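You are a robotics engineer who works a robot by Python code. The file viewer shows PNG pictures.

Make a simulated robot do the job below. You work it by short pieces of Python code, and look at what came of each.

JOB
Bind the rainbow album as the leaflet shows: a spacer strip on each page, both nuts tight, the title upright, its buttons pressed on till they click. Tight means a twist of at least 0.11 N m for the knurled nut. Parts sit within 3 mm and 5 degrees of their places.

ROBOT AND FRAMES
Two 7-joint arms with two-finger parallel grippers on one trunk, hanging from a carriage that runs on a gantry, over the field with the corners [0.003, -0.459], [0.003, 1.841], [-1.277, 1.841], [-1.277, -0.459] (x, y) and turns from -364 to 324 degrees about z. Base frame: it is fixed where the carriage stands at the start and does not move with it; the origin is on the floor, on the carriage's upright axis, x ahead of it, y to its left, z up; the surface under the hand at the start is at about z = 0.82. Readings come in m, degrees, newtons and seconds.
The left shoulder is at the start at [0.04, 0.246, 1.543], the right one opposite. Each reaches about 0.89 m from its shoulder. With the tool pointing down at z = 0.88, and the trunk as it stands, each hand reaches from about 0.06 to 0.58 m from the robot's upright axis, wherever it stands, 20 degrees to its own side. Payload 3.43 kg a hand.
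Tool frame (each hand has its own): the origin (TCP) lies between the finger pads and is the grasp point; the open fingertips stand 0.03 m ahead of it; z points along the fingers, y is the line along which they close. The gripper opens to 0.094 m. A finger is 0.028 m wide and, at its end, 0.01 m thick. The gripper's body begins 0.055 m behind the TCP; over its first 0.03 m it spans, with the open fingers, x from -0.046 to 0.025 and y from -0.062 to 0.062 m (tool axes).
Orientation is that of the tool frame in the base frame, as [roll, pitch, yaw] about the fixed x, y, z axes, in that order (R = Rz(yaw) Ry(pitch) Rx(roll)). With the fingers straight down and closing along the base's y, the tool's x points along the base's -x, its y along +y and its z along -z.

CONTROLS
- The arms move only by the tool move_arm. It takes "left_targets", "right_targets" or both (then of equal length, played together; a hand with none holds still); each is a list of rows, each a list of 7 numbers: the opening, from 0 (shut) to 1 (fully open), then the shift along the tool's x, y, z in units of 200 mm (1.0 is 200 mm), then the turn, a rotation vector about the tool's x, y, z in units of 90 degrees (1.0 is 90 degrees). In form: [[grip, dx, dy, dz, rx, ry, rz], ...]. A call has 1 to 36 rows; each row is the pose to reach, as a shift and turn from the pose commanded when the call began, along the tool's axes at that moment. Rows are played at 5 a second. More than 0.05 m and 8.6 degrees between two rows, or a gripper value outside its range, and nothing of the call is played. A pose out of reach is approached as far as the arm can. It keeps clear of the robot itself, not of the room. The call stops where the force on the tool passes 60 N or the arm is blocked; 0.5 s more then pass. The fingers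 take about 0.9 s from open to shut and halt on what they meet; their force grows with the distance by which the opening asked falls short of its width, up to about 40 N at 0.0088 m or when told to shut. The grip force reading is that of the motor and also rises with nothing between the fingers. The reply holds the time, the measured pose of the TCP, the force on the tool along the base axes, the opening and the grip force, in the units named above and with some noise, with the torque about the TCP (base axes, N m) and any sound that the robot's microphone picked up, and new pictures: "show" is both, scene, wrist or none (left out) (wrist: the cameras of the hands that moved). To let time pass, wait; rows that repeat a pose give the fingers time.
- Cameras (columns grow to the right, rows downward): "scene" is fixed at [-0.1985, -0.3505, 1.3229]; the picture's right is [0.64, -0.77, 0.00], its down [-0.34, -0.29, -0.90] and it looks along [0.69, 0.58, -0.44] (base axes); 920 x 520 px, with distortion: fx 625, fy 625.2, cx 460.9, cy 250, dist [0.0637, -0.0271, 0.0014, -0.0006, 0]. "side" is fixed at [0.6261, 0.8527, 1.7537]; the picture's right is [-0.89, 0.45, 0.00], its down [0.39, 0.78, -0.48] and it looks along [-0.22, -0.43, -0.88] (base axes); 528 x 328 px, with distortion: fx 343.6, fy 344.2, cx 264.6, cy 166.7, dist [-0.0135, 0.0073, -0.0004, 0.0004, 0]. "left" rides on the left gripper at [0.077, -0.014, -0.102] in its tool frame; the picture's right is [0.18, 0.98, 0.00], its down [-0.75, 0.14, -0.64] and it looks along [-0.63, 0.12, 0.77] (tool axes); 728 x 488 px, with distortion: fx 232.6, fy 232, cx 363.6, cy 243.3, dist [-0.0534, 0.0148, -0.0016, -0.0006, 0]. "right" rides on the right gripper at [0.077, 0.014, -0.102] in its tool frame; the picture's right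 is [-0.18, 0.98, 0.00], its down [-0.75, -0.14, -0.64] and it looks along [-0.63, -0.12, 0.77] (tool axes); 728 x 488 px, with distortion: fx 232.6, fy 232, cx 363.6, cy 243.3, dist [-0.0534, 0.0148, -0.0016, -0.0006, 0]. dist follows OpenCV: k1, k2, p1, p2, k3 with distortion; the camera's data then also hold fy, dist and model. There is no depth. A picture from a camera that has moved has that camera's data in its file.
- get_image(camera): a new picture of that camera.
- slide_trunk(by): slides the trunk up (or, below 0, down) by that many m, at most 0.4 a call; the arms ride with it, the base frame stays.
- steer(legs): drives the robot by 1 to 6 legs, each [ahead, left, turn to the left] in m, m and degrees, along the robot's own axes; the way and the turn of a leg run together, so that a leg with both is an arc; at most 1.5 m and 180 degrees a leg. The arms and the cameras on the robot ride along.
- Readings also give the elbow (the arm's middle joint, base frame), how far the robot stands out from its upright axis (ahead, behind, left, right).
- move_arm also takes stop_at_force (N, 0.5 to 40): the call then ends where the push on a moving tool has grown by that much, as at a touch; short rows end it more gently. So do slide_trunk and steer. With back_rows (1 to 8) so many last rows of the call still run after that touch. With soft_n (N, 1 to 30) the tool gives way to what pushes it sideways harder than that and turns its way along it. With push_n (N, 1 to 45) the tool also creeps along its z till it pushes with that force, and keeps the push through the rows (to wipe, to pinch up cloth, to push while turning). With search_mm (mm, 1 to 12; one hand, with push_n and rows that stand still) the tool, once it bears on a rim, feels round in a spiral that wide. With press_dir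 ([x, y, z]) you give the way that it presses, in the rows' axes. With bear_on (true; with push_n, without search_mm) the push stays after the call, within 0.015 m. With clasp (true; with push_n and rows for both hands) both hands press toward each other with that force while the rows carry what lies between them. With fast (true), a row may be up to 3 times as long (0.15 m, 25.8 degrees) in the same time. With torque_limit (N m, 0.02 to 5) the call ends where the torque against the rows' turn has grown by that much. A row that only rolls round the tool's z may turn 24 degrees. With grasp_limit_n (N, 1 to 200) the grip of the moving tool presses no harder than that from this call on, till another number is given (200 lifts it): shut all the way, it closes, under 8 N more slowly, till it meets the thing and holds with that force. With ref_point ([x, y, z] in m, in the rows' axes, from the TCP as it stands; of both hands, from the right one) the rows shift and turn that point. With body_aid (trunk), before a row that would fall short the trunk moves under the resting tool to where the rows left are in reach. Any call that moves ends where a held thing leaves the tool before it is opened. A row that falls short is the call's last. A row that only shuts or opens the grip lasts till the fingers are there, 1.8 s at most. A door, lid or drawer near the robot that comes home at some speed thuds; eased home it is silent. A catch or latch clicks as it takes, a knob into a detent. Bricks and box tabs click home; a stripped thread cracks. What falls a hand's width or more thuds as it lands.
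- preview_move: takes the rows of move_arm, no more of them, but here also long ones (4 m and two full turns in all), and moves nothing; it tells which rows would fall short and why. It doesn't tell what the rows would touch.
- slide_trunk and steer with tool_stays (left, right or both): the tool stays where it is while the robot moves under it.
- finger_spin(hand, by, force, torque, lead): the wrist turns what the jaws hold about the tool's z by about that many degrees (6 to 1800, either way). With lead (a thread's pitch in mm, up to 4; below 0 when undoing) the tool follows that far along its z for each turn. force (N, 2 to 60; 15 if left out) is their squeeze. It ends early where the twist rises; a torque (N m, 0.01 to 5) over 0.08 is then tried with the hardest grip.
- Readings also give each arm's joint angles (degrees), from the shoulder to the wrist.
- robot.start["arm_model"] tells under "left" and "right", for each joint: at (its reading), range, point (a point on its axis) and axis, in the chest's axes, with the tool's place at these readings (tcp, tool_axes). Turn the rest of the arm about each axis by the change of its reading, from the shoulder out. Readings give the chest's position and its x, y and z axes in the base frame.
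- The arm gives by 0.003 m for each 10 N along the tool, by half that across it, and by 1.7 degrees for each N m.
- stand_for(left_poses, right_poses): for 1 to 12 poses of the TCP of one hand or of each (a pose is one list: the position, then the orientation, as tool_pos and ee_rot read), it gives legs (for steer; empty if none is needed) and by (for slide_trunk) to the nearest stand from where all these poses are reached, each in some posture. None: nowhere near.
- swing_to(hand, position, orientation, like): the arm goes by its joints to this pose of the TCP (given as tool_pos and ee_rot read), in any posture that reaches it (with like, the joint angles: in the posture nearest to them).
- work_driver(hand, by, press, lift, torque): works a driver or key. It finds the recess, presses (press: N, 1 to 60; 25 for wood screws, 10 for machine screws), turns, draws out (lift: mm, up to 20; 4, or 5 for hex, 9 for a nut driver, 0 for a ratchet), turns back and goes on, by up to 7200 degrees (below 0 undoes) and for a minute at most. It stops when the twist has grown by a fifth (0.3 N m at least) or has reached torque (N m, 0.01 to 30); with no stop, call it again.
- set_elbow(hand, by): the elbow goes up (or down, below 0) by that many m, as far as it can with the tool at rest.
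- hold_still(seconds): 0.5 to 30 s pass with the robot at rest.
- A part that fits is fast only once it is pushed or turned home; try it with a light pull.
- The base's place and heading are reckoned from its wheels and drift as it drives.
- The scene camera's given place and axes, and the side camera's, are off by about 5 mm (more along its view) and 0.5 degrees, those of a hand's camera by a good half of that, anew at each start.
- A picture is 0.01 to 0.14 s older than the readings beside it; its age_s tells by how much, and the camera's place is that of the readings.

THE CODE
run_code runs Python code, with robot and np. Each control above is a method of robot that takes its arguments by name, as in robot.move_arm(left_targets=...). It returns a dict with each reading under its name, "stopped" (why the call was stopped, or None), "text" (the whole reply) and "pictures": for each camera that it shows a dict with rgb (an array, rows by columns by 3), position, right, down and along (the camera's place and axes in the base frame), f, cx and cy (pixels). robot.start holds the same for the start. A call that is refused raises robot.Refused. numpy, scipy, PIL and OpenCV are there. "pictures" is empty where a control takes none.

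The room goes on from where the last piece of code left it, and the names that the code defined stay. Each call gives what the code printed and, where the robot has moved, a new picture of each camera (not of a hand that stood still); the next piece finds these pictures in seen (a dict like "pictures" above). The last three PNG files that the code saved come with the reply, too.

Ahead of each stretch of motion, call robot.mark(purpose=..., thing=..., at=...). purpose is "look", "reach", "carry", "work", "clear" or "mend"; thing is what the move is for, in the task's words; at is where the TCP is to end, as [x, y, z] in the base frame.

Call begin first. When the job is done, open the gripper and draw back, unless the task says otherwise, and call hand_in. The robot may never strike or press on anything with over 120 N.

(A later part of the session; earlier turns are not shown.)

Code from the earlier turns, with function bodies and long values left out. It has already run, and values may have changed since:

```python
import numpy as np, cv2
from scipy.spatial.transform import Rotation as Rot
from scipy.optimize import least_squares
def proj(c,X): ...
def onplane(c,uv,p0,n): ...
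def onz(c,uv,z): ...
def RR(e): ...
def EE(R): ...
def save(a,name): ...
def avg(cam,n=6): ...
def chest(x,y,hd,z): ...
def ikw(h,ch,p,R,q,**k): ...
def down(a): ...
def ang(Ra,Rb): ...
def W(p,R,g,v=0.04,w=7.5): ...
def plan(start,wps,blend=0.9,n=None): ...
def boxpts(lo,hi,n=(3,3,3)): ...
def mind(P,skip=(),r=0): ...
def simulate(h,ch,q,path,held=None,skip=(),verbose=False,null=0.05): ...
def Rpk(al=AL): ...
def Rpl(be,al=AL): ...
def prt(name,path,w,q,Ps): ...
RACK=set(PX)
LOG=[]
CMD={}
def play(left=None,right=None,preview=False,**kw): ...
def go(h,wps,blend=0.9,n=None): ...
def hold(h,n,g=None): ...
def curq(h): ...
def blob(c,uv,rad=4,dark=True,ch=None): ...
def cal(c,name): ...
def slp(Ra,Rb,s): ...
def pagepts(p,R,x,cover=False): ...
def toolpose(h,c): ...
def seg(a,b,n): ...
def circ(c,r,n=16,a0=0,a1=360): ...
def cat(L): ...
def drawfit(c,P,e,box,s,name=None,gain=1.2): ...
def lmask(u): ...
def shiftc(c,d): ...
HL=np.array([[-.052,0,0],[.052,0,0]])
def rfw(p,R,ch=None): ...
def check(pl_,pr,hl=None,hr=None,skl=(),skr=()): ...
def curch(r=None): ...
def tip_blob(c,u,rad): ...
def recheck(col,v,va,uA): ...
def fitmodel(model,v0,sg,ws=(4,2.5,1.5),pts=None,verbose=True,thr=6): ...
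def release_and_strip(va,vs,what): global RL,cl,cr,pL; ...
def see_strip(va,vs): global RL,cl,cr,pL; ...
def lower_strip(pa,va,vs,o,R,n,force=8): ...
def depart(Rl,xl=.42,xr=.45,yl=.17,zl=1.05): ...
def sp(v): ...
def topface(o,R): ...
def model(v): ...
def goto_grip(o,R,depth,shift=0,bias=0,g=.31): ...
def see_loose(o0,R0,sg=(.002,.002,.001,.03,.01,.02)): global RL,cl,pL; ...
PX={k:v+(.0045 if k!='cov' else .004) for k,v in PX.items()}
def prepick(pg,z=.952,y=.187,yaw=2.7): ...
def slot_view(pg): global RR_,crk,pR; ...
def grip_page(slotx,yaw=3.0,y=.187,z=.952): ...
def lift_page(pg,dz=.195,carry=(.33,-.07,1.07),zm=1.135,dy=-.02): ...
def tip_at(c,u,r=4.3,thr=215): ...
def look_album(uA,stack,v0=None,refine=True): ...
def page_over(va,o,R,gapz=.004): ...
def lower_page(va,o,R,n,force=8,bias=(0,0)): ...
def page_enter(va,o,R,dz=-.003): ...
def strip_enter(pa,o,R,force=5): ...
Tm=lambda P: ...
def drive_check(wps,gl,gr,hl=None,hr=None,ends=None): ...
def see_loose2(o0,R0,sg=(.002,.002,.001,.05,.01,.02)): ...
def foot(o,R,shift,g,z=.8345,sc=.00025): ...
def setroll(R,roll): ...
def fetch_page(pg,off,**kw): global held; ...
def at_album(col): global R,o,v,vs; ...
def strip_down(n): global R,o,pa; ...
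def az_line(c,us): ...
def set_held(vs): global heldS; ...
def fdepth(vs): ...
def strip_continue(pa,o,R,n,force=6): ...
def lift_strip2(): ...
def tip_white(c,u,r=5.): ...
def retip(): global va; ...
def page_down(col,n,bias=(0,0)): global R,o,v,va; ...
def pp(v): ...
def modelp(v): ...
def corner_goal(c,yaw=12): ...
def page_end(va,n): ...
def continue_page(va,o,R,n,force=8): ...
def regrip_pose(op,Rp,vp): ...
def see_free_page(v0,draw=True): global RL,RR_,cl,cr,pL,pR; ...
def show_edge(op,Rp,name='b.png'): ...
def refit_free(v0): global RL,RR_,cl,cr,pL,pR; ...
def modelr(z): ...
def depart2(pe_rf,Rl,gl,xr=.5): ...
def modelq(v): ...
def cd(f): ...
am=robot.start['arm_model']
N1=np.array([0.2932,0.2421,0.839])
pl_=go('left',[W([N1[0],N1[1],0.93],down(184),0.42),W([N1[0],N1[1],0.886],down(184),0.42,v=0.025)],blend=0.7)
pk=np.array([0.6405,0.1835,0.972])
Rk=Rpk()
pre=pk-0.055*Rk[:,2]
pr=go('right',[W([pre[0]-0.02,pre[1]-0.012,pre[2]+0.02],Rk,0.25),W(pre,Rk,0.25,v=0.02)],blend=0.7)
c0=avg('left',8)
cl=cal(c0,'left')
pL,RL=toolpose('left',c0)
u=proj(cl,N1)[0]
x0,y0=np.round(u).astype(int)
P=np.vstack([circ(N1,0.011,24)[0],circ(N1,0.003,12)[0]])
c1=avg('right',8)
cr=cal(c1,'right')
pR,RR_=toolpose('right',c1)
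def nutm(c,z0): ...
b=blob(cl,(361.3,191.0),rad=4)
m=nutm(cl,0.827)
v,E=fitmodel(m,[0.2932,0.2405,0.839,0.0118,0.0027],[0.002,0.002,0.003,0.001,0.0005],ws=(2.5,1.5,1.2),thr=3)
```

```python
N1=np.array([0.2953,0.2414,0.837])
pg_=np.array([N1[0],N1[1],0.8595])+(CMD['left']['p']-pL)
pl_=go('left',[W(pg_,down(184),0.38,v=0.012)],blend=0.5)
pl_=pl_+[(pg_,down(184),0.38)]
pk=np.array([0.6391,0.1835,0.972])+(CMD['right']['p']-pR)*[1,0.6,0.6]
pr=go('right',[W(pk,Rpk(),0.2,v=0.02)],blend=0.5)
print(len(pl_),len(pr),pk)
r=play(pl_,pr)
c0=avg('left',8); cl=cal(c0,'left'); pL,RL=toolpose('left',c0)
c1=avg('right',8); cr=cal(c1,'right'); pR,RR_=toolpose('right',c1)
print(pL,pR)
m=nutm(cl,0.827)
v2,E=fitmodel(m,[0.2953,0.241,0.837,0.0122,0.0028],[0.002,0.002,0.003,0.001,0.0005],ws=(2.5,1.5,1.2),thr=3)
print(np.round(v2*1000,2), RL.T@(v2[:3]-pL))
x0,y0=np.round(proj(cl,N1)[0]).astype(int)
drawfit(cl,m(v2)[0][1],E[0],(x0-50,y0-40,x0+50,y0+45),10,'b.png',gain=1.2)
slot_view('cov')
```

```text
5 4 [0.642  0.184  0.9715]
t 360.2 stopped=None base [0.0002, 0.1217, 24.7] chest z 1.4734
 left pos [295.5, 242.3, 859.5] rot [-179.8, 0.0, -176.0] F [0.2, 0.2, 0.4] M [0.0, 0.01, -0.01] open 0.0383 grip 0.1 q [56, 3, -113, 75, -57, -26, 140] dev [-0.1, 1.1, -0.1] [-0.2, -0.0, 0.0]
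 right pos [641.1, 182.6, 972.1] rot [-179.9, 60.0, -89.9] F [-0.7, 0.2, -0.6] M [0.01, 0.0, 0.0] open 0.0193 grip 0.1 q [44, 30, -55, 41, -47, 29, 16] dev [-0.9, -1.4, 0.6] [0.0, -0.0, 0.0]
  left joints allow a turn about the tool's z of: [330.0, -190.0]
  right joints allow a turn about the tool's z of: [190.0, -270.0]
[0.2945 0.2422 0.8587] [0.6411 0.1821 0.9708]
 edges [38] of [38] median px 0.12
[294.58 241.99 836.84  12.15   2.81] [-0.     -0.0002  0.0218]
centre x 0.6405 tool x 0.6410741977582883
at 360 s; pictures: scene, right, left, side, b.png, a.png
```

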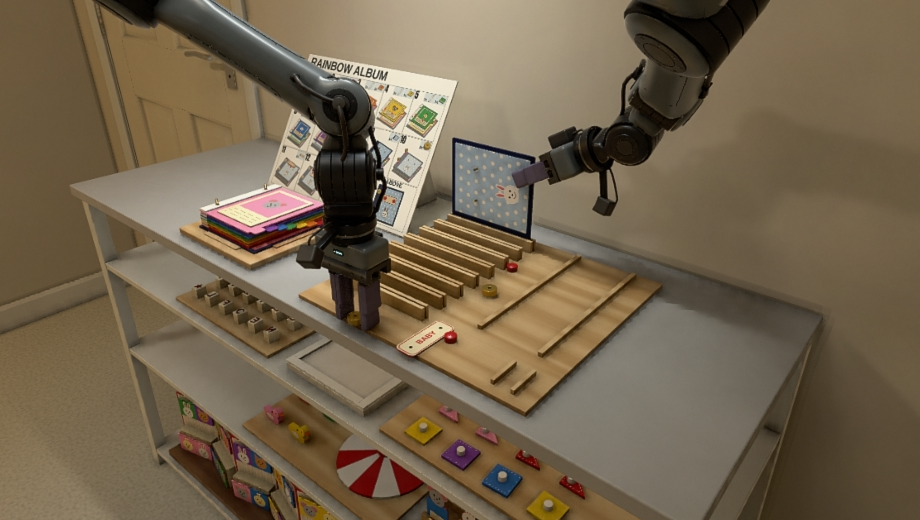

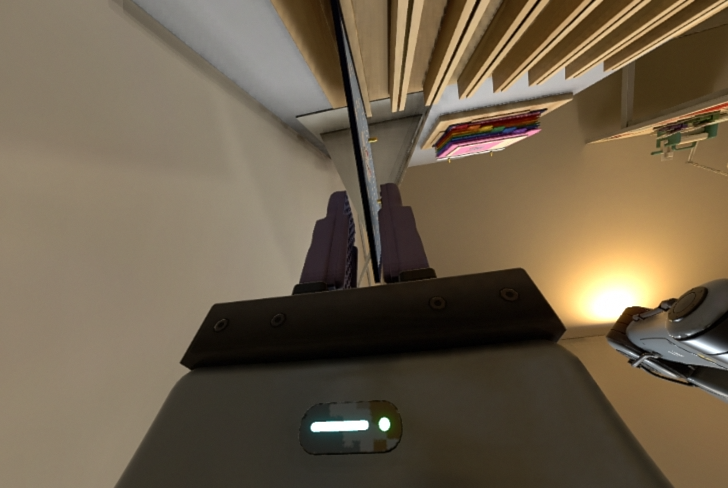

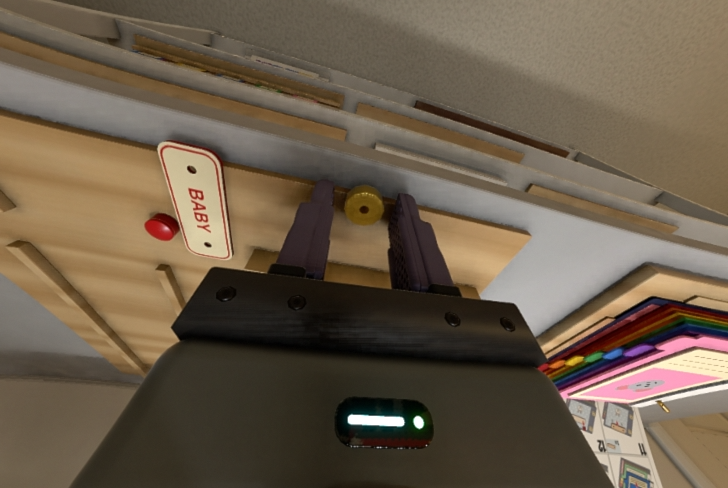

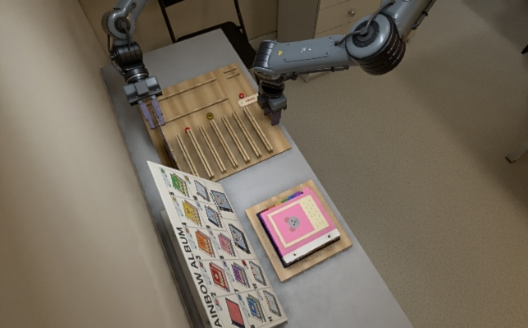

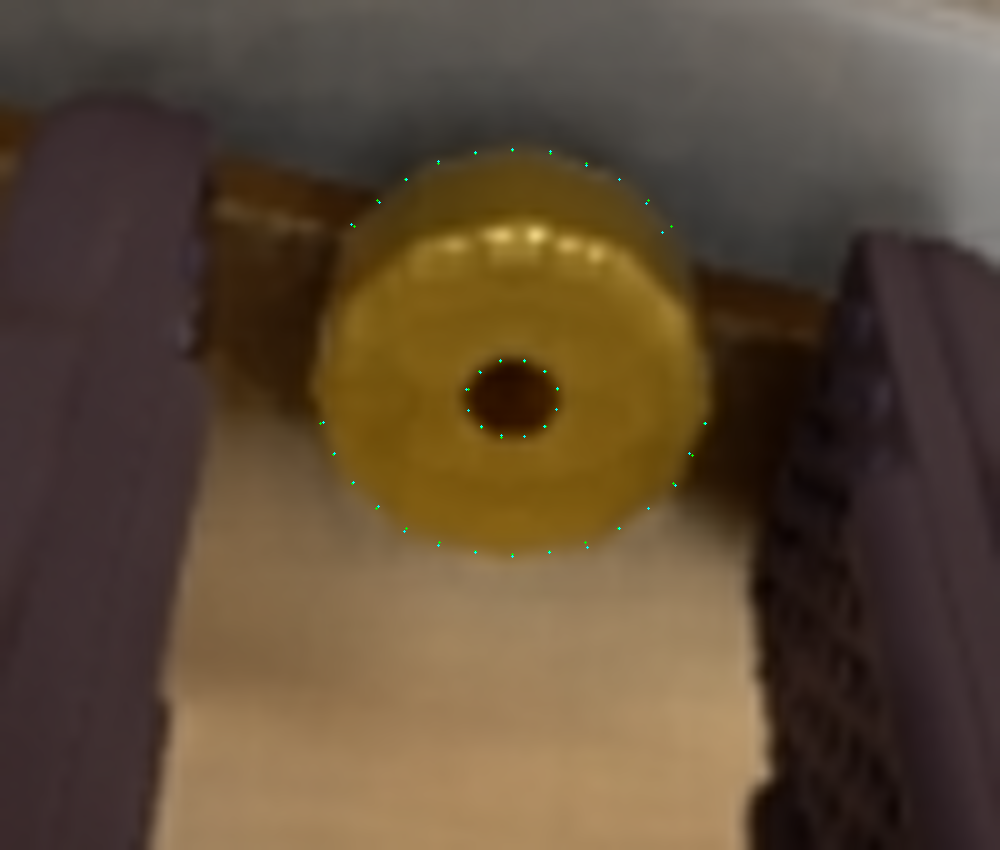

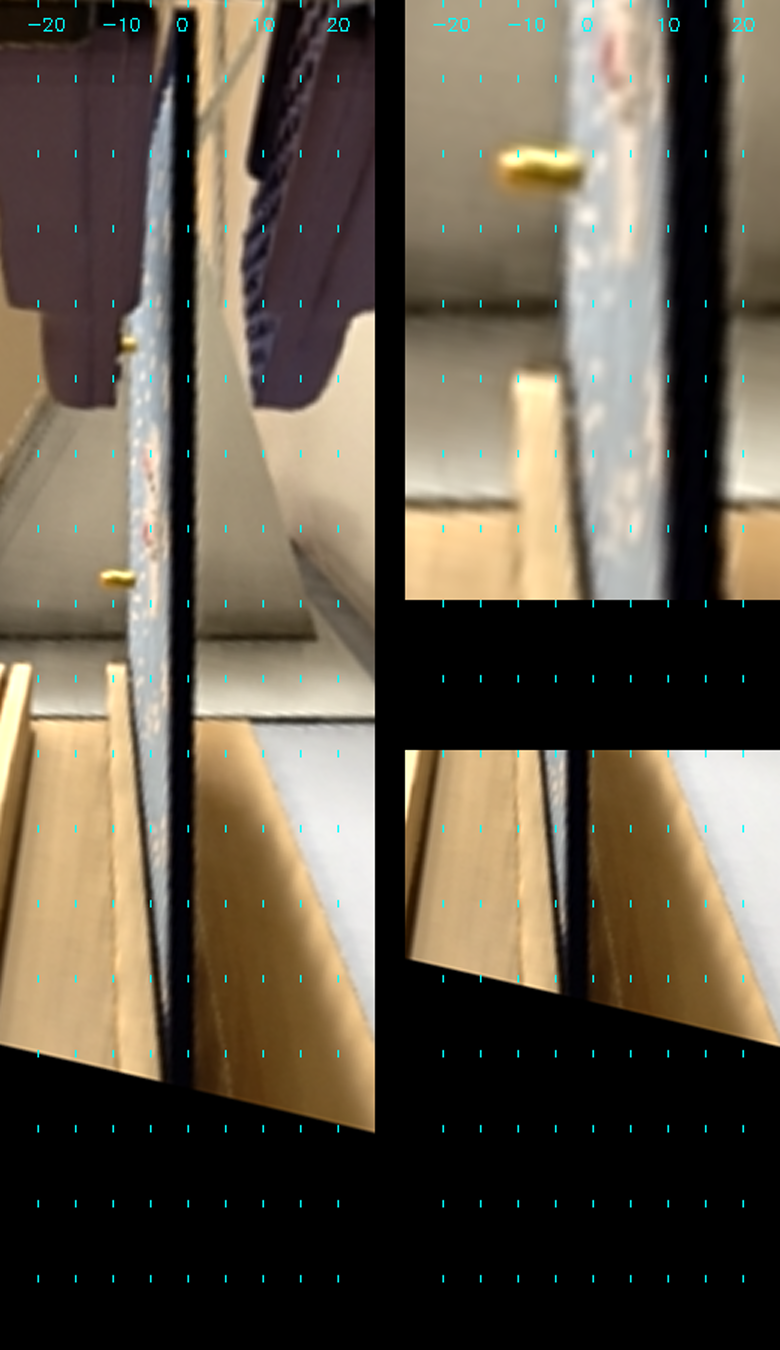

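```python
pk=CMD['right']['p']+[-0.0009,0,0]
r=play(hold('left',2,0),[(pk,Rpk(),0.12),(pk,Rpk(),0)])
c0=avg('left',6); cl=cal(c0,'left'); pL,RL=toolpose('left',c0)
c1=avg('right',6); cr=cal(c1,'right'); pR,RR_=toolpose('right',c1)
print(pL,pR,EE(RR_))
sn2=avg('scene',6)
save(cv2.resize(np.clip(sn2['rgb'][120:300,420:640]*1.4,0,255).astype(np.uint8),None,fx=6,fy=6,interpolation=cv2.INTER_CUBIC),'a.png')
```

```text
t 362.4 stopped=None base [0.0002, 0.1217, 24.7] chest z 1.4734
 left pos [295.5, 242.3, 859.4] rot [-179.8, 0.0, -176.0] F [-0.2, 0.1, 0.7] M [0.03, -0.02, 0.02] open 0.0229 grip 15.6 q [56, 3, -113, 75, -57, -26, 140] dev [-0.1, 1.1, -0.2] [-0.2, -0.0, 0.0]
 right pos [639.6, 182.6, 973.2] rot [-179.9, 60.0, -89.9] F [-0.8, 0.3, 0.2] M [0.0, -0.01, 0.04] open 0.0065 grip 40.0 q [43, 30, -54, 42, -47, 28, 16] dev [-1.5, -1.4, 1.7] [0.0, -0.0, 0.0]
  left joints allow a turn about the tool's z of: [330.0, -190.0]
  right joints allow a turn about the tool's z of: [190.0, -270.0]
[0.2945 0.2421 0.8586] [0.6401 0.182  0.9706] [-179.8547   60.0235  -89.857 ]
at 362 s; pictures: scene, right, left, side, a.png
```

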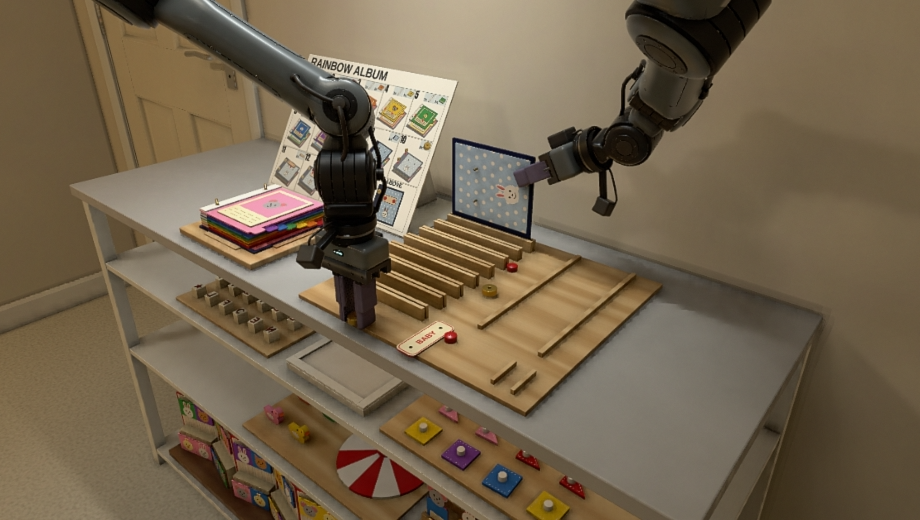

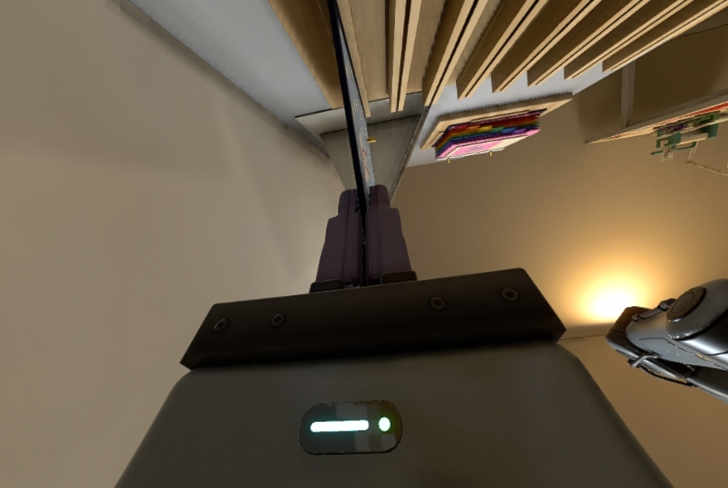

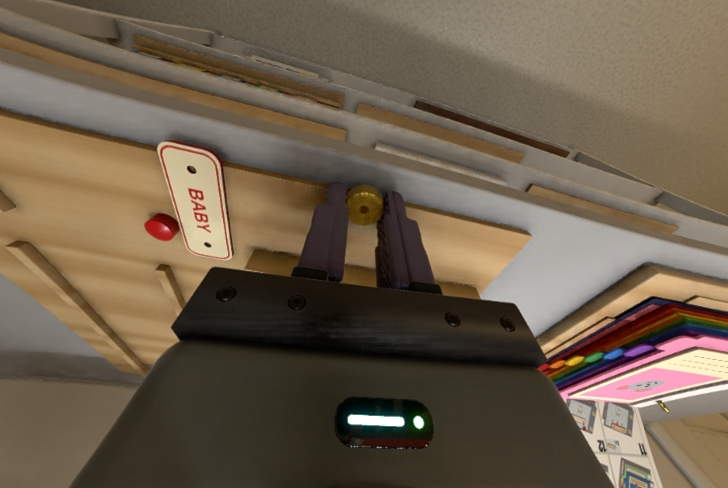

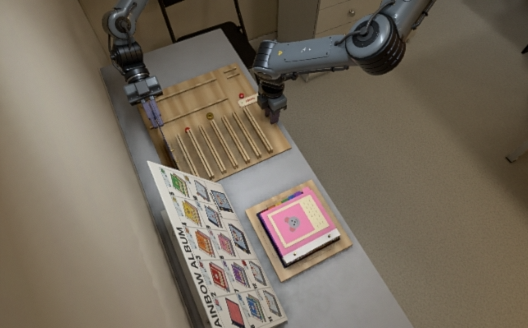

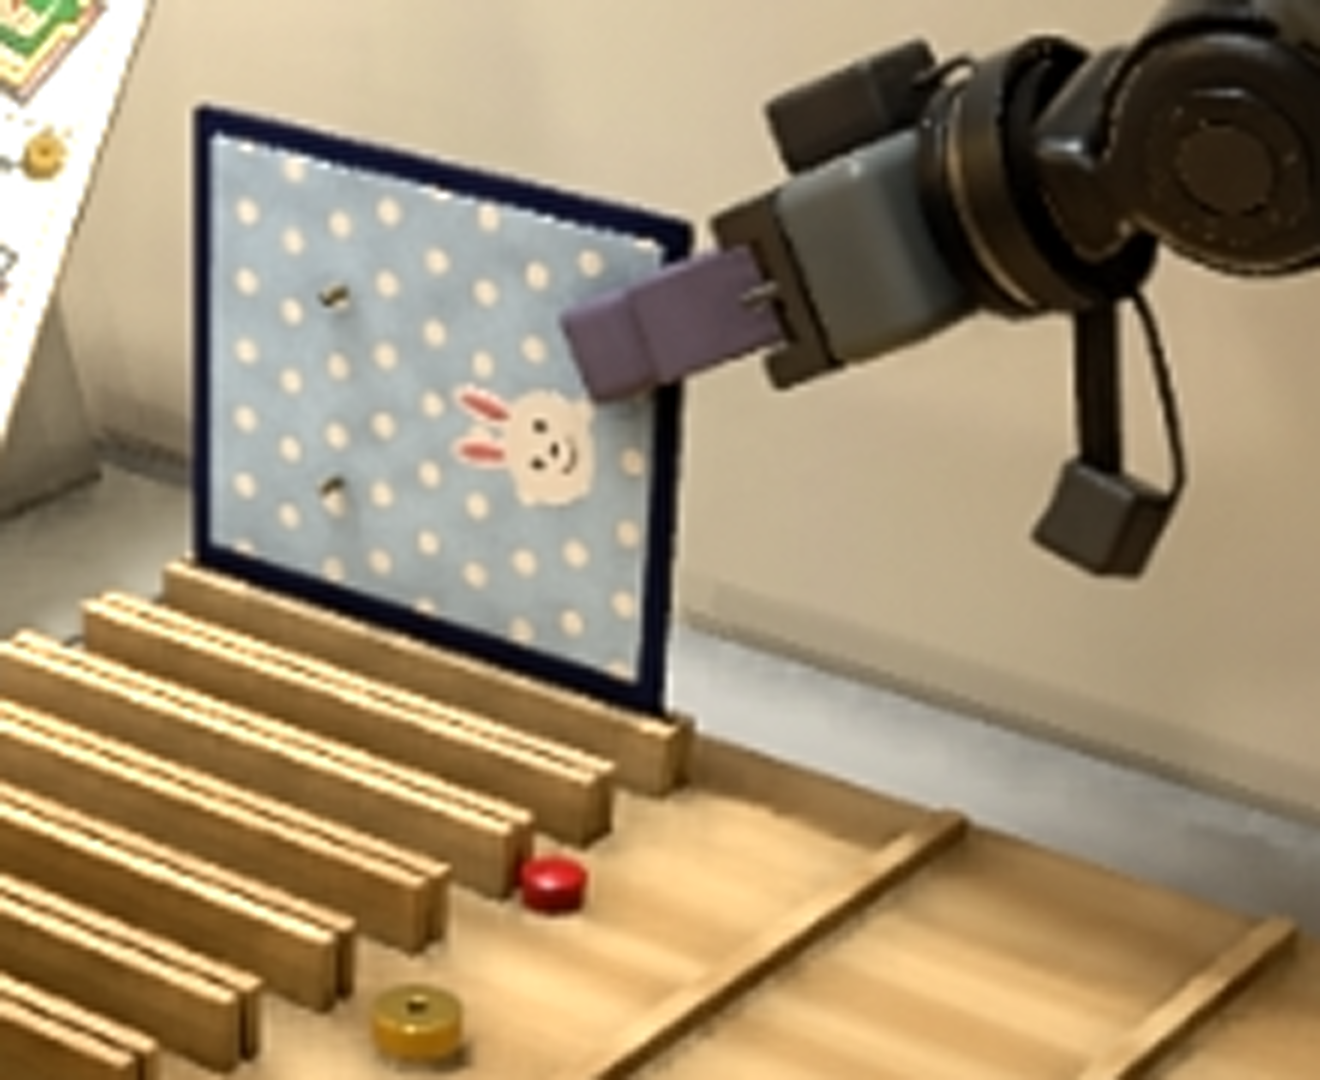

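```python
r_=robot.get_image(camera='right'); print({k:r_[k] for k in r_ if 'opening' in k or 'grasp_force' in k})
for f in (chest,curch,curq,prt,ikw): cd(f)
pkC,RkC=pR.copy(),RR_.copy()
held=pagepts(CMD['right']['p'],Rpk(),CMD['right']['p'][0]+0.0005,True); RACK.discard('cov')
heldS=boxpts([-0.012,-0.012,0.022],[0.012,0.012,0.032])
p0=CMD['right']['p']; 
pe,Re=rfw((0.33,-0.07,1.04),Rpl(7))
pr=go('right',[W(p0+[0,0,0.045],Rpk(),0,v=0.022),W(p0+[-0.025,-0.015,0.085],slp(Rpk(),Re,0.1),0),W(np.r_[0.5*(p0[:2]+pe[:2])+[0,-0.02],1.075],slp(Rpk(),Re,0.6),0),W(pe,Re,0)])
pel,Rel=rfw((0.41,0.165,1.02),down(180))
l0=CMD['left']['p']
pl_=go('left',[W(l0+[0,0,0.04],down(184),0,v=0.025),W(pel,Rel,0,v=0.03)])
print(len(pl_),len(pr),check(pl_,pr,heldS,held,skl=('tray','table'),skr=('tray','slots','table')))
print([mind(held@R_.T+p_) for p_,R_,g_ in pr])
qL1=simulate('left',curch(),curq('left'),pl_,null=0.07)[0]; qR1=simulate('right',curch(),curq('right'),pr,null=0.07)[0]
old=[l for l in LOG if abs(l['right_tool_pos'][0]-0.325)<0.01 and abs(l['right_tool_pos'][1]-0.54)<0.02]
for l in old[-4:]: print(l['robot x, y, heading'],l['chest position'],l['right_tool_pos'],np.round(l['right_joint angles']))
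```

```text
{}
## chest (x, y, hd, z) np .array|self x, y z list3 call1 RV 0 0 hd list3 call1 tuple2 ret
## curch (r=None) 
 r copy to_bool pop_jump_if_true:to L1 LAST =>r, r 'chest axes' [] 0 [] =>a np .array|self r 'chest position' [] float call2 RV 0 0 np .degrees|self np .arctan2|self a 1 [] a 0 [] call2 call1 list3 call1 tuple2 ret
## curq (h) np .radians|self LAST h '_joint angles' + [] call1 ret
## prt (name, path, w, q, Ps) print '%-8s' name % len path call1 ' ' .join|self <c> make_function w .items|self call0 get_iter call0 call1 np .round|self np .degrees|self q call1 call1 .astype|self int call1 .tolist|self call0 np .round|self Ps 3 [] 2 call2 call5 return_const:None
## ikw (h, ch, p, R, q, **k) 
 ch unpack_sequence =>o, Rc ik h, Rc .T np .array|self p call1 o - @ Rc .T R @ q tuple4 map0 k dict_merge call1 unpack_sequence =>q, e =>m, Ps q, e m, Ps Rc .T @ o + tuple4 ret
left     12 err 0@0 lim 12@9 arm 162slots@0 body 79slots@0 fin 35slots@0 held 37slots@0 [73, 35, -102, 102, -71, -18, 155] [0.11 0.63 1.38]
right    18 err 0@0 lim 29@17 arm 59wall@0 body 62wall@0 fin 99wall@0 held 25leaf@5 [-37, 13, -20, 111, -6, 14, 80] [ 0.   -0.22  1.19]
gap 63 every row is in reach
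12 18 True
[(0, 'slots'), (5, 'slots'), (27, 'slots'), (31, 'leaf'), (27, 'leaf'), (25, 'leaf'), (33, 'leaf'), (48, 'leaf'), (64, 'leaf'), (79, 'leaf'), (94, 'leaf'), (107, 'leaf'), (122, 'leaf'), (135, 'leaf'), (148, 'leaf'), (160, 'leaf'), (167, 'leaf'), (168, 'slots')]
[-0.0062, 0.5765, 0.4] [-0.0064, 0.5805, 1.4771] [0.323, 0.5419, 0.9087] [-24.   3. -20.  76. -12.  36.  70.]
[-0.0025, 0.5909, 0.1] [-0.0008, 0.5882, 1.4773] [0.3224, 0.5437, 0.9113] [-25.   6. -23.  78.  -7.  36.  75.]
[-0.0027, 0.5819, -0.6] [-0.0009, 0.5826, 1.4753] [0.3243, 0.5437, 0.9104] [-24.   7. -25.  78.  -5.  36.  75.]
[-0.0046, 0.5828, 0.2] [-0.0041, 0.584, 1.4724] [0.3236, 0.5415, 0.9105] [-24.   8. -28.  78.  -1.  35.  78.]
at 362 s; pictures: scene, side
```

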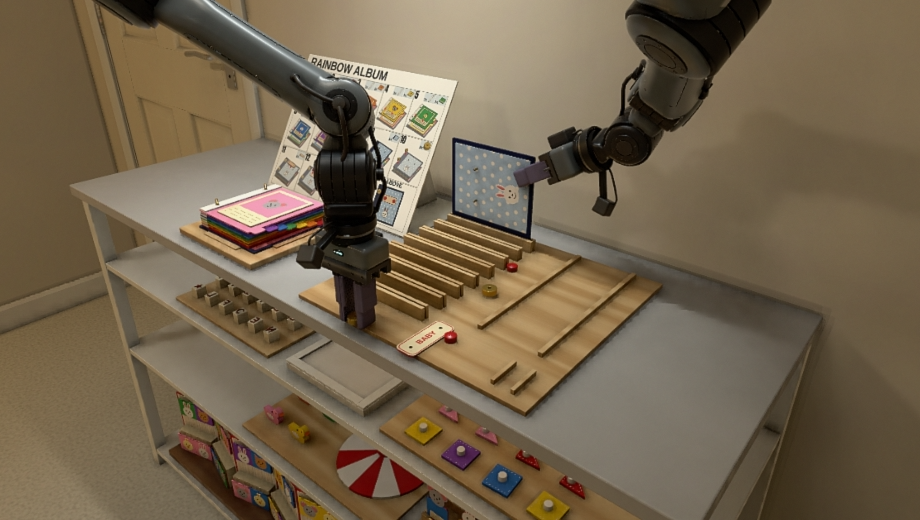

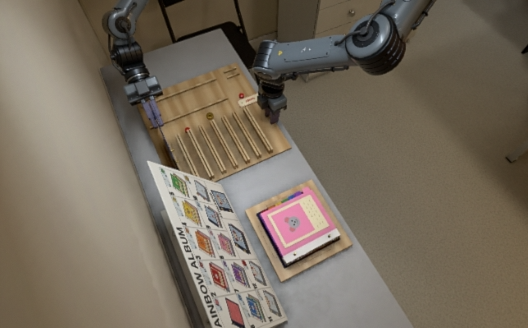

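```python
def seqsim(h,ch,q,start,segs,verbose=True,skip=()):
    st=start; out=[]
    for name,wps in segs:
        path=plan(st,wps)
        q,w,Ps=simulate(h,ch,q,path,None,skip,null=0.07)
        st=W(*path[-1]); out.append((name,w['err'][0],w['lim'][0],w['arm'][0],np.round(np.degrees(q)).astype(int).tolist(),np.round(Ps[3],2).tolist()))
    if verbose:
        for o_ in out: print('   ',*o_)
    return q,out
for (sy,hd) in ((0.58,0),(0.55,5),(0.52,0),(0.52,8),(0.48,0)):
    ch=chest(-0.002,sy,hd,1.473); print('stand',sy,hd)
    st=W(*rfw((0.33,-0.07,1.04),Rpl(7),ch),0)
    segs=[('cover',[W([0.321,0.551,0.89],Rpl(7),0)]),
          ('nut2',[W([0.29,0.50,0.9],Rpl(7),.2),W([0.36,0.36,1.03],slp(Rpl(7),down(90),0.6),.4),W([0.479,0.144,0.98],down(90),.4),W([0.479,0.144,0.86],down(90),.4)]),
          ('postB',[W([0.479,0.144,0.98],down(90),.4),W([0.457,0.6825,0.98],down(160),.4),W([0.457,0.6825,0.905],down(160),.4)]),
          ('spin',[W([0.457,0.6825,0.905],down(160-k*60),.4) for k in (1,2,3,4,5)]),
          ]
    seqsim('right',ch,qR1,st,segs)
    st=W(*rfw((0.41,0.165,1.02),down(180),ch),0)
    seqsim('left',ch,qL1,st,[('hover',[W([0.409,0.742,0.951],down(180),0)]),('postA',[W([0.353,0.6826,0.91],down(180),0)]),('spin',[W([0.353,0.6826,0.91],down(180-k*60),0) for k in (1,2,3,4,5)])])
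```

```text
stand 0.58 0
    cover 0 29 83 [-22, 6, -28, 74, -2, 35, 78] [-0.06, 0.31, 1.15]
    nut2 -27 0 94 [26, 30, -14, 45, -59, -50, 142] [0.19, 0.17, 1.22]
    postB -54 0 130 [50, -19, -70, 24, -60, -42, 133] [0.28, 0.47, 1.28]
    spin -973 0 90 [45, -23, 29, 124, 84, 62, 172] [0.28, 0.45, 1.27]
    hover 0 16 194 [66, 32, -104, 92, -63, -21, 148] [0.31, 0.98, 1.34]
    postA 0 20 200 [57, 25, -102, 91, -63, -30, 152] [0.3, 0.94, 1.29]
    spin 0 21 206 [70, 19, -122, 93, -52, -21, -138] [0.34, 0.91, 1.35]
stand 0.55 5
    cover 0 26 83 [-24, 3, -27, 74, 2, 36, 77] [-0.05, 0.29, 1.15]
    nut2 -50 0 94 [16, 30, -4, 55, -61, -55, 146] [0.19, 0.15, 1.2]
    postB -36 0 130 [31, -15, -38, 43, -33, -74, 96] [0.24, 0.43, 1.21]
    spin -911 0 78 [61, -23, 63, 144, 84, 41, 172] [0.34, 0.44, 1.33]
    hover 0 16 194 [67, 30, -105, 89, -63, -19, 142] [0.28, 0.96, 1.35]
    postA 0 21 200 [58, 24, -103, 90, -63, -29, 147] [0.28, 0.93, 1.3]
    spin 0 21 206 [71, 18, -123, 92, -51, -19, -143] [0.31, 0.91, 1.35]
stand 0.52 0
    cover 0 24 83 [-20, 1, -32, 69, 2, 35, 75] [-0.05, 0.29, 1.15]
    nut2 0 10 94 [14, 12, 11, 61, -34, -75, 109] [0.15, 0.2, 1.16]
    postB -61 0 107 [38, -23, -40, 24, -18, -68, 83] [0.24, 0.42, 1.25]
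    spin -1022 0 75 [102, -23, 133, 138, 84, 6, 172] [0.36, 0.39, 1.52]
    hover 0 16 194 [66, 40, -104, 95, -61, -20, 141] [0.29, 0.96, 1.35]
    postA 0 23 200 [57, 34, -102, 95, -60, -30, 146] [0.28, 0.93, 1.3]
    spin 0 24 206 [69, 30, -120, 97, -51, -22, -146] [0.32, 0.91, 1.35]
stand 0.52 8
    cover 0 23 83 [-23, 0, -28, 72, 6, 36, 77] [-0.04, 0.28, 1.15]
    nut2 0 4 94 [7, 13, 23, 68, -40, -76, 112] [0.15, 0.21, 1.15]
    postB 0 6 130 [33, -17, -37, 40, -28, -74, 94] [0.25, 0.42, 1.22]
    spin -935 0 67 [68, -23, 68, 144, 84, 44, 172] [0.36, 0.43, 1.36]
    hover 0 16 194 [68, 30, -105, 87, -62, -18, 138] [0.26, 0.95, 1.35]
    postA 0 22 200 [59, 25, -103, 89, -62, -27, 142] [0.26, 0.92, 1.3]
    spin 0 22 206 [72, 19, -123, 91, -51, -18, -148] [0.29, 0.9, 1.35]
stand 0.48 0
    cover 0 20 83 [-18, -3, -35, 65, 5, 35, 74] [-0.04, 0.27, 1.14]
    nut2 0 15 94 [12, 5, 11, 67, -12, -79, 90] [0.14, 0.2, 1.15]
    postB -179 0 73 [41, -23, -35, 13, -3, -65, 71] [0.26, 0.38, 1.26]
    spin -1029 0 62 [121, -23, 147, 124, 12, 11, 172] [0.32, 0.35, 1.62]
    hover 0 15 194 [66, 46, -104, 95, -59, -19, 136] [0.27, 0.95, 1.36]
    postA 0 25 200 [56, 40, -101, 97, -58, -29, 141] [0.27, 0.92, 1.31]
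    spin 0 20 206 [68, 36, -119, 98, -50, -23, -152] [0.3, 0.91, 1.35]
at 362 s; pictures: none, as the robot has not moved
```

```python
pr=go('right',[W(p0+[0,0,0.05],Rpk(),0,v=0.02),W(p0+[-0.025,-0.025,0.09],slp(Rpk(),Re,0.1),0),W(np.r_[0.5*(p0[:2]+pe[:2])+[0,-0.02],1.075],slp(Rpk(),Re,0.6),0),W(pe,Re,0)],blend=0.7)
print([(np.round((p_-p0)*1000,1).tolist(),round(ang(R_,Rpk()),2)) for p_,R_,g_ in pr[:5]])
print([mind(held@R_.T+p_) for p_,R_,g_ in pr])
ok=check(pl_,pr,heldS,held,skl=('tray','table'),skr=('tray','slots','table'))
if ok:
    robot.mark(purpose='carry',thing='front cover and first knurled nut',at=[0.321,0.551,0.89])
    r=play(pl_,pr)
    print(drive_check([(-0.002,0.58,0)],0.25,0,heldS,held))
```

```text
[([-0.0, -0.0, 12.0], np.float64(0.0)), ([-0.4, -0.4, 29.9], np.float64(0.17)), ([-4.8, -4.7, 51.5], np.float64(1.95)), ([-18.0, -15.5, 74.7], np.float64(7.27)), ([-36.0, -22.5, 88.8], np.float64(14.4))]
[(0, 'slots'), (4, 'slots'), (25, 'slots'), (38, 'leaf'), (37, 'leaf'), (32, 'leaf'), (33, 'leaf'), (45, 'leaf'), (60, 'leaf'), (76, 'leaf'), (89, 'leaf'), (103, 'leaf'), (117, 'leaf'), (130, 'leaf'), (144, 'leaf'), (157, 'leaf'), (167, 'leaf'), (168, 'slots')]
left     12 err 0@0 lim 12@9 arm 162slots@0 body 79slots@0 fin 35slots@0 held 37slots@0 [73, 35, -102, 102, -71, -18, 155] [0.11 0.63 1.38]
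right    18 err 0@0 lim 29@17 arm 59wall@0 body 62wall@0 fin 99wall@0 held 31leaf@0 [-37, 13, -21, 111, -6, 14, 80] [ 0.   -0.22  1.19]
gap 63 every row is in reach
t 366.5 stopped=None base [0.0002, 0.1217, 24.7] chest z 1.4736
 left pos [301.1, 442.1, 1019.7] rot [-179.9, 0.2, -155.7] F [-0.5, 0.2, -0.5] M [0.0, 0.01, 0.01] open 0.0229 grip 15.9 q [73, 36, -102, 103, -71, -18, 155] dev [-0.3, 1.2, -0.3] [-0.0, -0.2, -0.3]
 right pos [326.7, 194.3, 1040.0] rot [93.5, 6.0, 145.2] F [-0.1, -0.6, -0.7] M [-0.04, 0.07, 0.0] open 0.0064 grip 39.8 q [-38, 9, -16, 111, -12, 13, 77] dev [0.3, 0.4, 0.0] [0.0, 0.0, 0.4]
  left joints allow a turn about the tool's z of: [340.0, -20.0]
  right joints allow a turn about the tool's z of: [100.0, -270.0]
{'left': (149, 'album'), 'right': (115, 'leaf')}
at 366 s; pictures: scene, right, left, side
```

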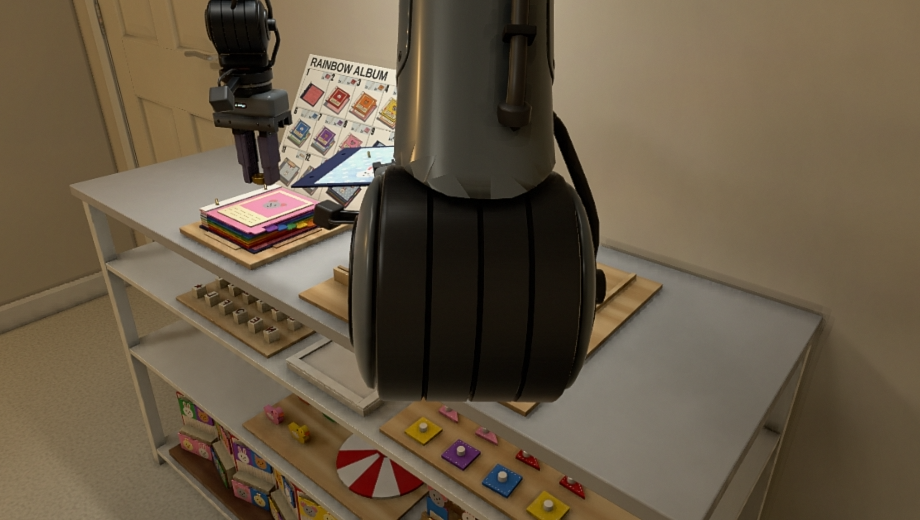

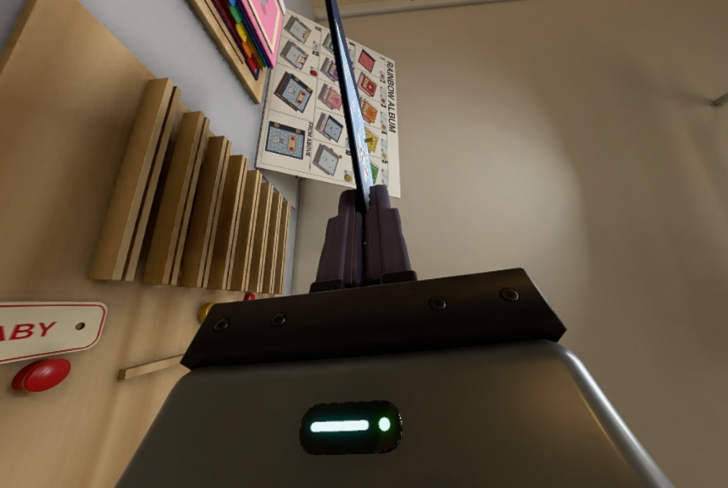

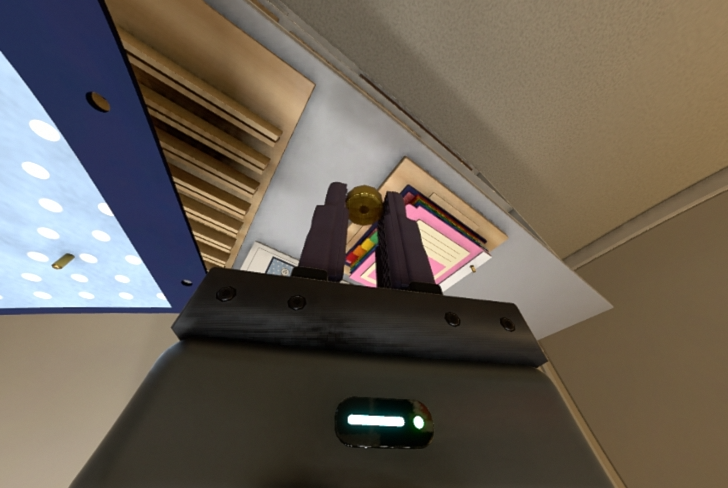

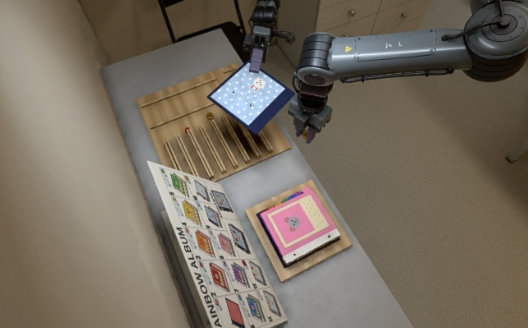

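```python
print([(round(l['time_s']),l['right_opening']) for l in LOG if l['right_grasp_force']>30][::6])
S1={k:avg(k,8) for k in ('left','right','side')}
cl=cal(S1['left'],'left'); cr=cal(S1['right'],'right'); pR,RR_=toolpose('right',S1['right']); pL,RL=toolpose('left',S1['left'])
save(cv2.resize(np.clip(cl['rgb'][0:330,0:230]*1.3,0,255).astype(np.uint8),None,fx=4,fy=4,interpolation=cv2.INTER_CUBIC),'a.png')
save(cv2.resize(np.clip(cr['rgb'][0:310,290:440]*1.8,0,255).astype(np.uint8),None,fx=4.5,fy=4.5,interpolation=cv2.INTER_CUBIC),'b.png')
save(cv2.resize(np.clip(cl['rgb'][165:255,320:410]*1.8,0,255).astype(np.uint8),None,fx=10,fy=10,interpolation=cv2.INTER_CUBIC),'c.png')
print(pR,pL)
```

```text
[(8, 0.0057), (28, 0.0053), (72, 0.0059), (124, 0.006), (166, 0.0055), (211, 0.0052), (254, 0.0054), (268, 0.0051), (320, 0.0051), (340, 0.0051)]
[0.3251 0.1929 1.04  ] [0.3005 0.4424 1.0199]
at 366 s; pictures: a.png, b.png, c.png
```

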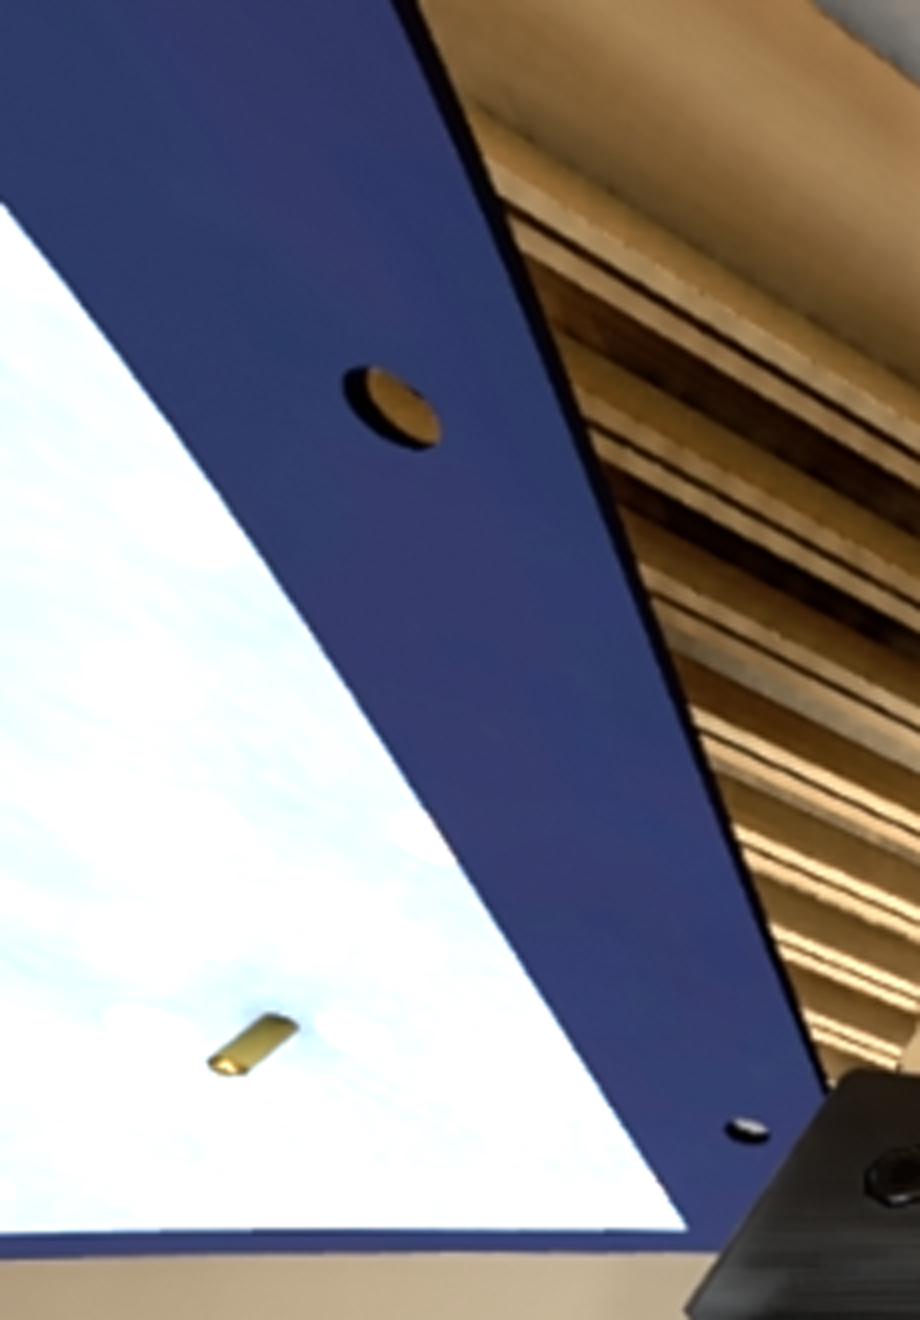

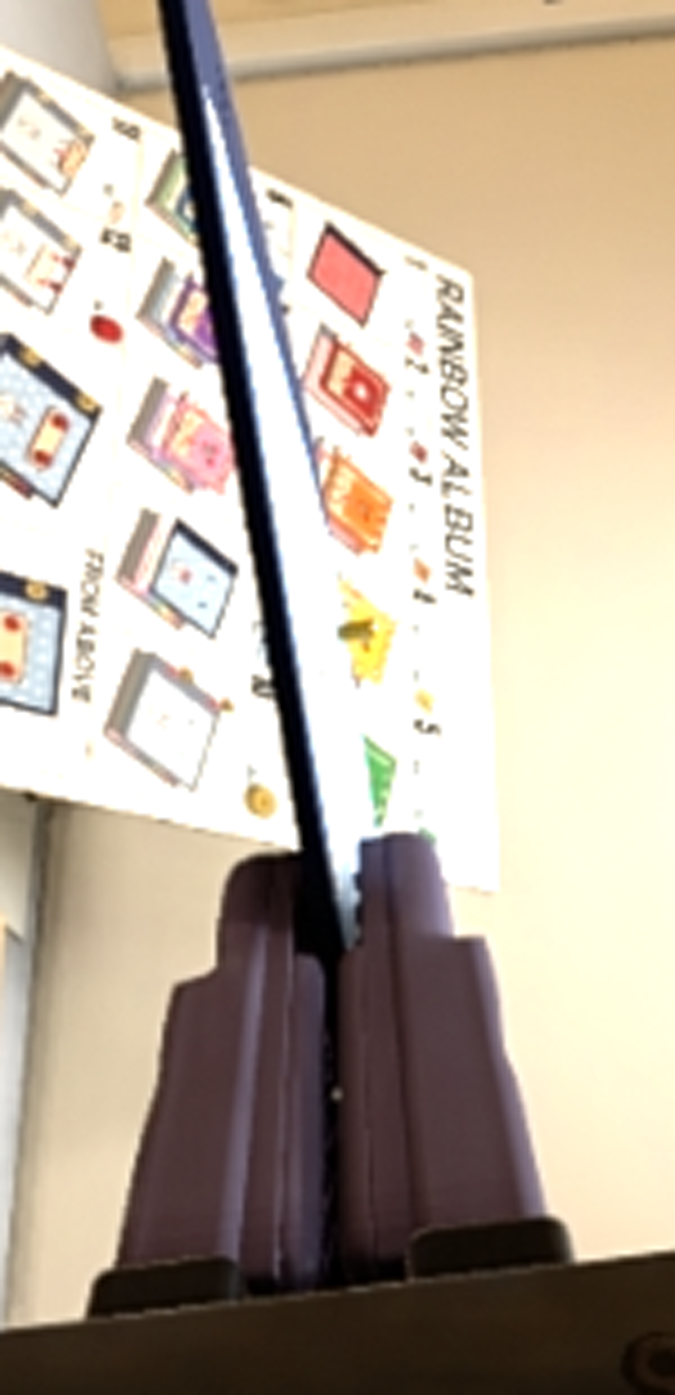

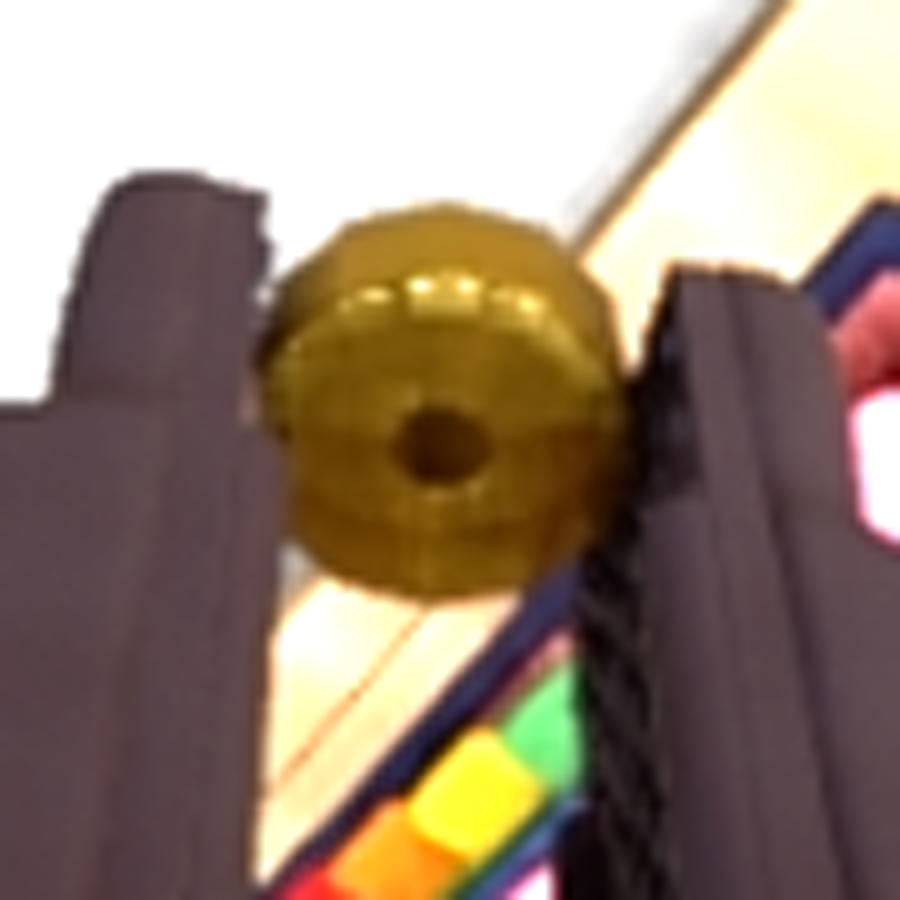

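```python
GC=np.array([-0.086,-0.1293,0]); CD=dict(t=0.003,rh=0.00325,ys=0.0143,hw=0.088,px=0.080,py=-0.0165)
def covpose(v,pR,RRt,t=0.003):
    R=Rot.from_rotvec(v[3:6]).as_matrix()
    R0=RRt@Rpl(0).T
    Rc=R0@R
    return pR+R0@v[:3]-Rc@GC+Rc[:,2]*t/2,Rc
def put(o,R,L): return L[0]@R.T+o,L[1]@R.T
def covm(v):
    o,R=covpose(v,pR,RR_)
    t,rh,ys,hw,px_,py_=v[6:12]
    L=cat([circ([-0.052,0,0],rh,16),circ([0.052,0,0],rh,8,30,150),seg([-0.07,ys,-t],[0.045,ys,-t],24),seg([-0.07,ys,0],[0.0,ys,0],12),
           seg([-0.055,py_,0],[0.076,py_,0],24),seg([px_,-0.02,0],[px_,-0.11,0],14),seg([hw,-0.015,0],[hw,-0.11,0],14),circ([-0.052,0,-t],rh,6,-150,-60)])
    Rr=cat([seg([-hw,-0.01,-t],[-hw,-0.095,-t],20),seg([-0.05,ys,0],[0.05,ys,0],14)])
    return [(cl,*put(o,R,L),lmask),(shiftc(cr,v[12:15]),*put(o,R,Rr),None)]
o,R=covpose(np.zeros(6),pR,RR_)
print(proj(cl,HL@R.T+o))
hA=np.array([392/4-0.4,408/4-0.4]); hB=np.array([747/4-0.4,1130/4-0.4])
v0=np.r_[np.zeros(6),0.003,0.00325,0.0143,0.088,0.08,-0.0165,0,0,0]
def rs(v):
    o,R=covpose(v,pR,RR_); return np.r_[(proj(cl,HL@R.T+o)-[hA,hB]).ravel()/0.7,v/np.array([0.003,0.003,0.002,0.02,0.02,0.02])]
s=least_squares(rs,np.zeros(6)); print(s.x,rs(s.x)); v0[:6]=s.x
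sg=[0.004,0.004,0.002,0.02,0.02,0.02,0.0005,0.0004,0.001,0.001,0.001,0.001,0.001,0.001,0.001]
v,E=fitmodel(covm,v0,sg,ws=(3,2,1.5,1.2))
print(np.round(v[:3]*1000,2),np.round(np.degrees(v[3:6]),2),np.round(v[6:]*1000,2))
m=covm(v)
drawfit(cl,m[0][1],E[0],(0,0,230,330),4,'a.png',gain=1.0)
drawfit(m[1][0],m[1][1],E[1],(300,0,400,220),6,'b.png',gain=1.0)
o,R=covpose(v,pR,RR_)
sb=onplane(cl,[279/4-0.4,1024/4-0.4],o,R[:,2])[0]; print('stud base',R.T@(sb-o))
vC1=v.copy()
```

```text
[[ 87.9268  90.3122]
 [183.1568 280.3691]]
[ 0.0027  0.001  -0.0001 -0.0009  0.0081 -0.0049] [ 0.0354 -0.0879 -0.0931  0.0576  0.899   0.3393 -0.0362 -0.0437  0.4059 -0.2442]
 edges [115, 31] of [118, 34] median px 0.08
[ 3.78  0.13 -0.54] [-0.32  0.    0.02] [  2.76   3.24  14.14  88.14  80.48 -18.14   1.11  -0.21   0.28]
stud base [ 0.0305 -0.0527 -0.    ]
at 366 s; pictures: a.png, b.png
```

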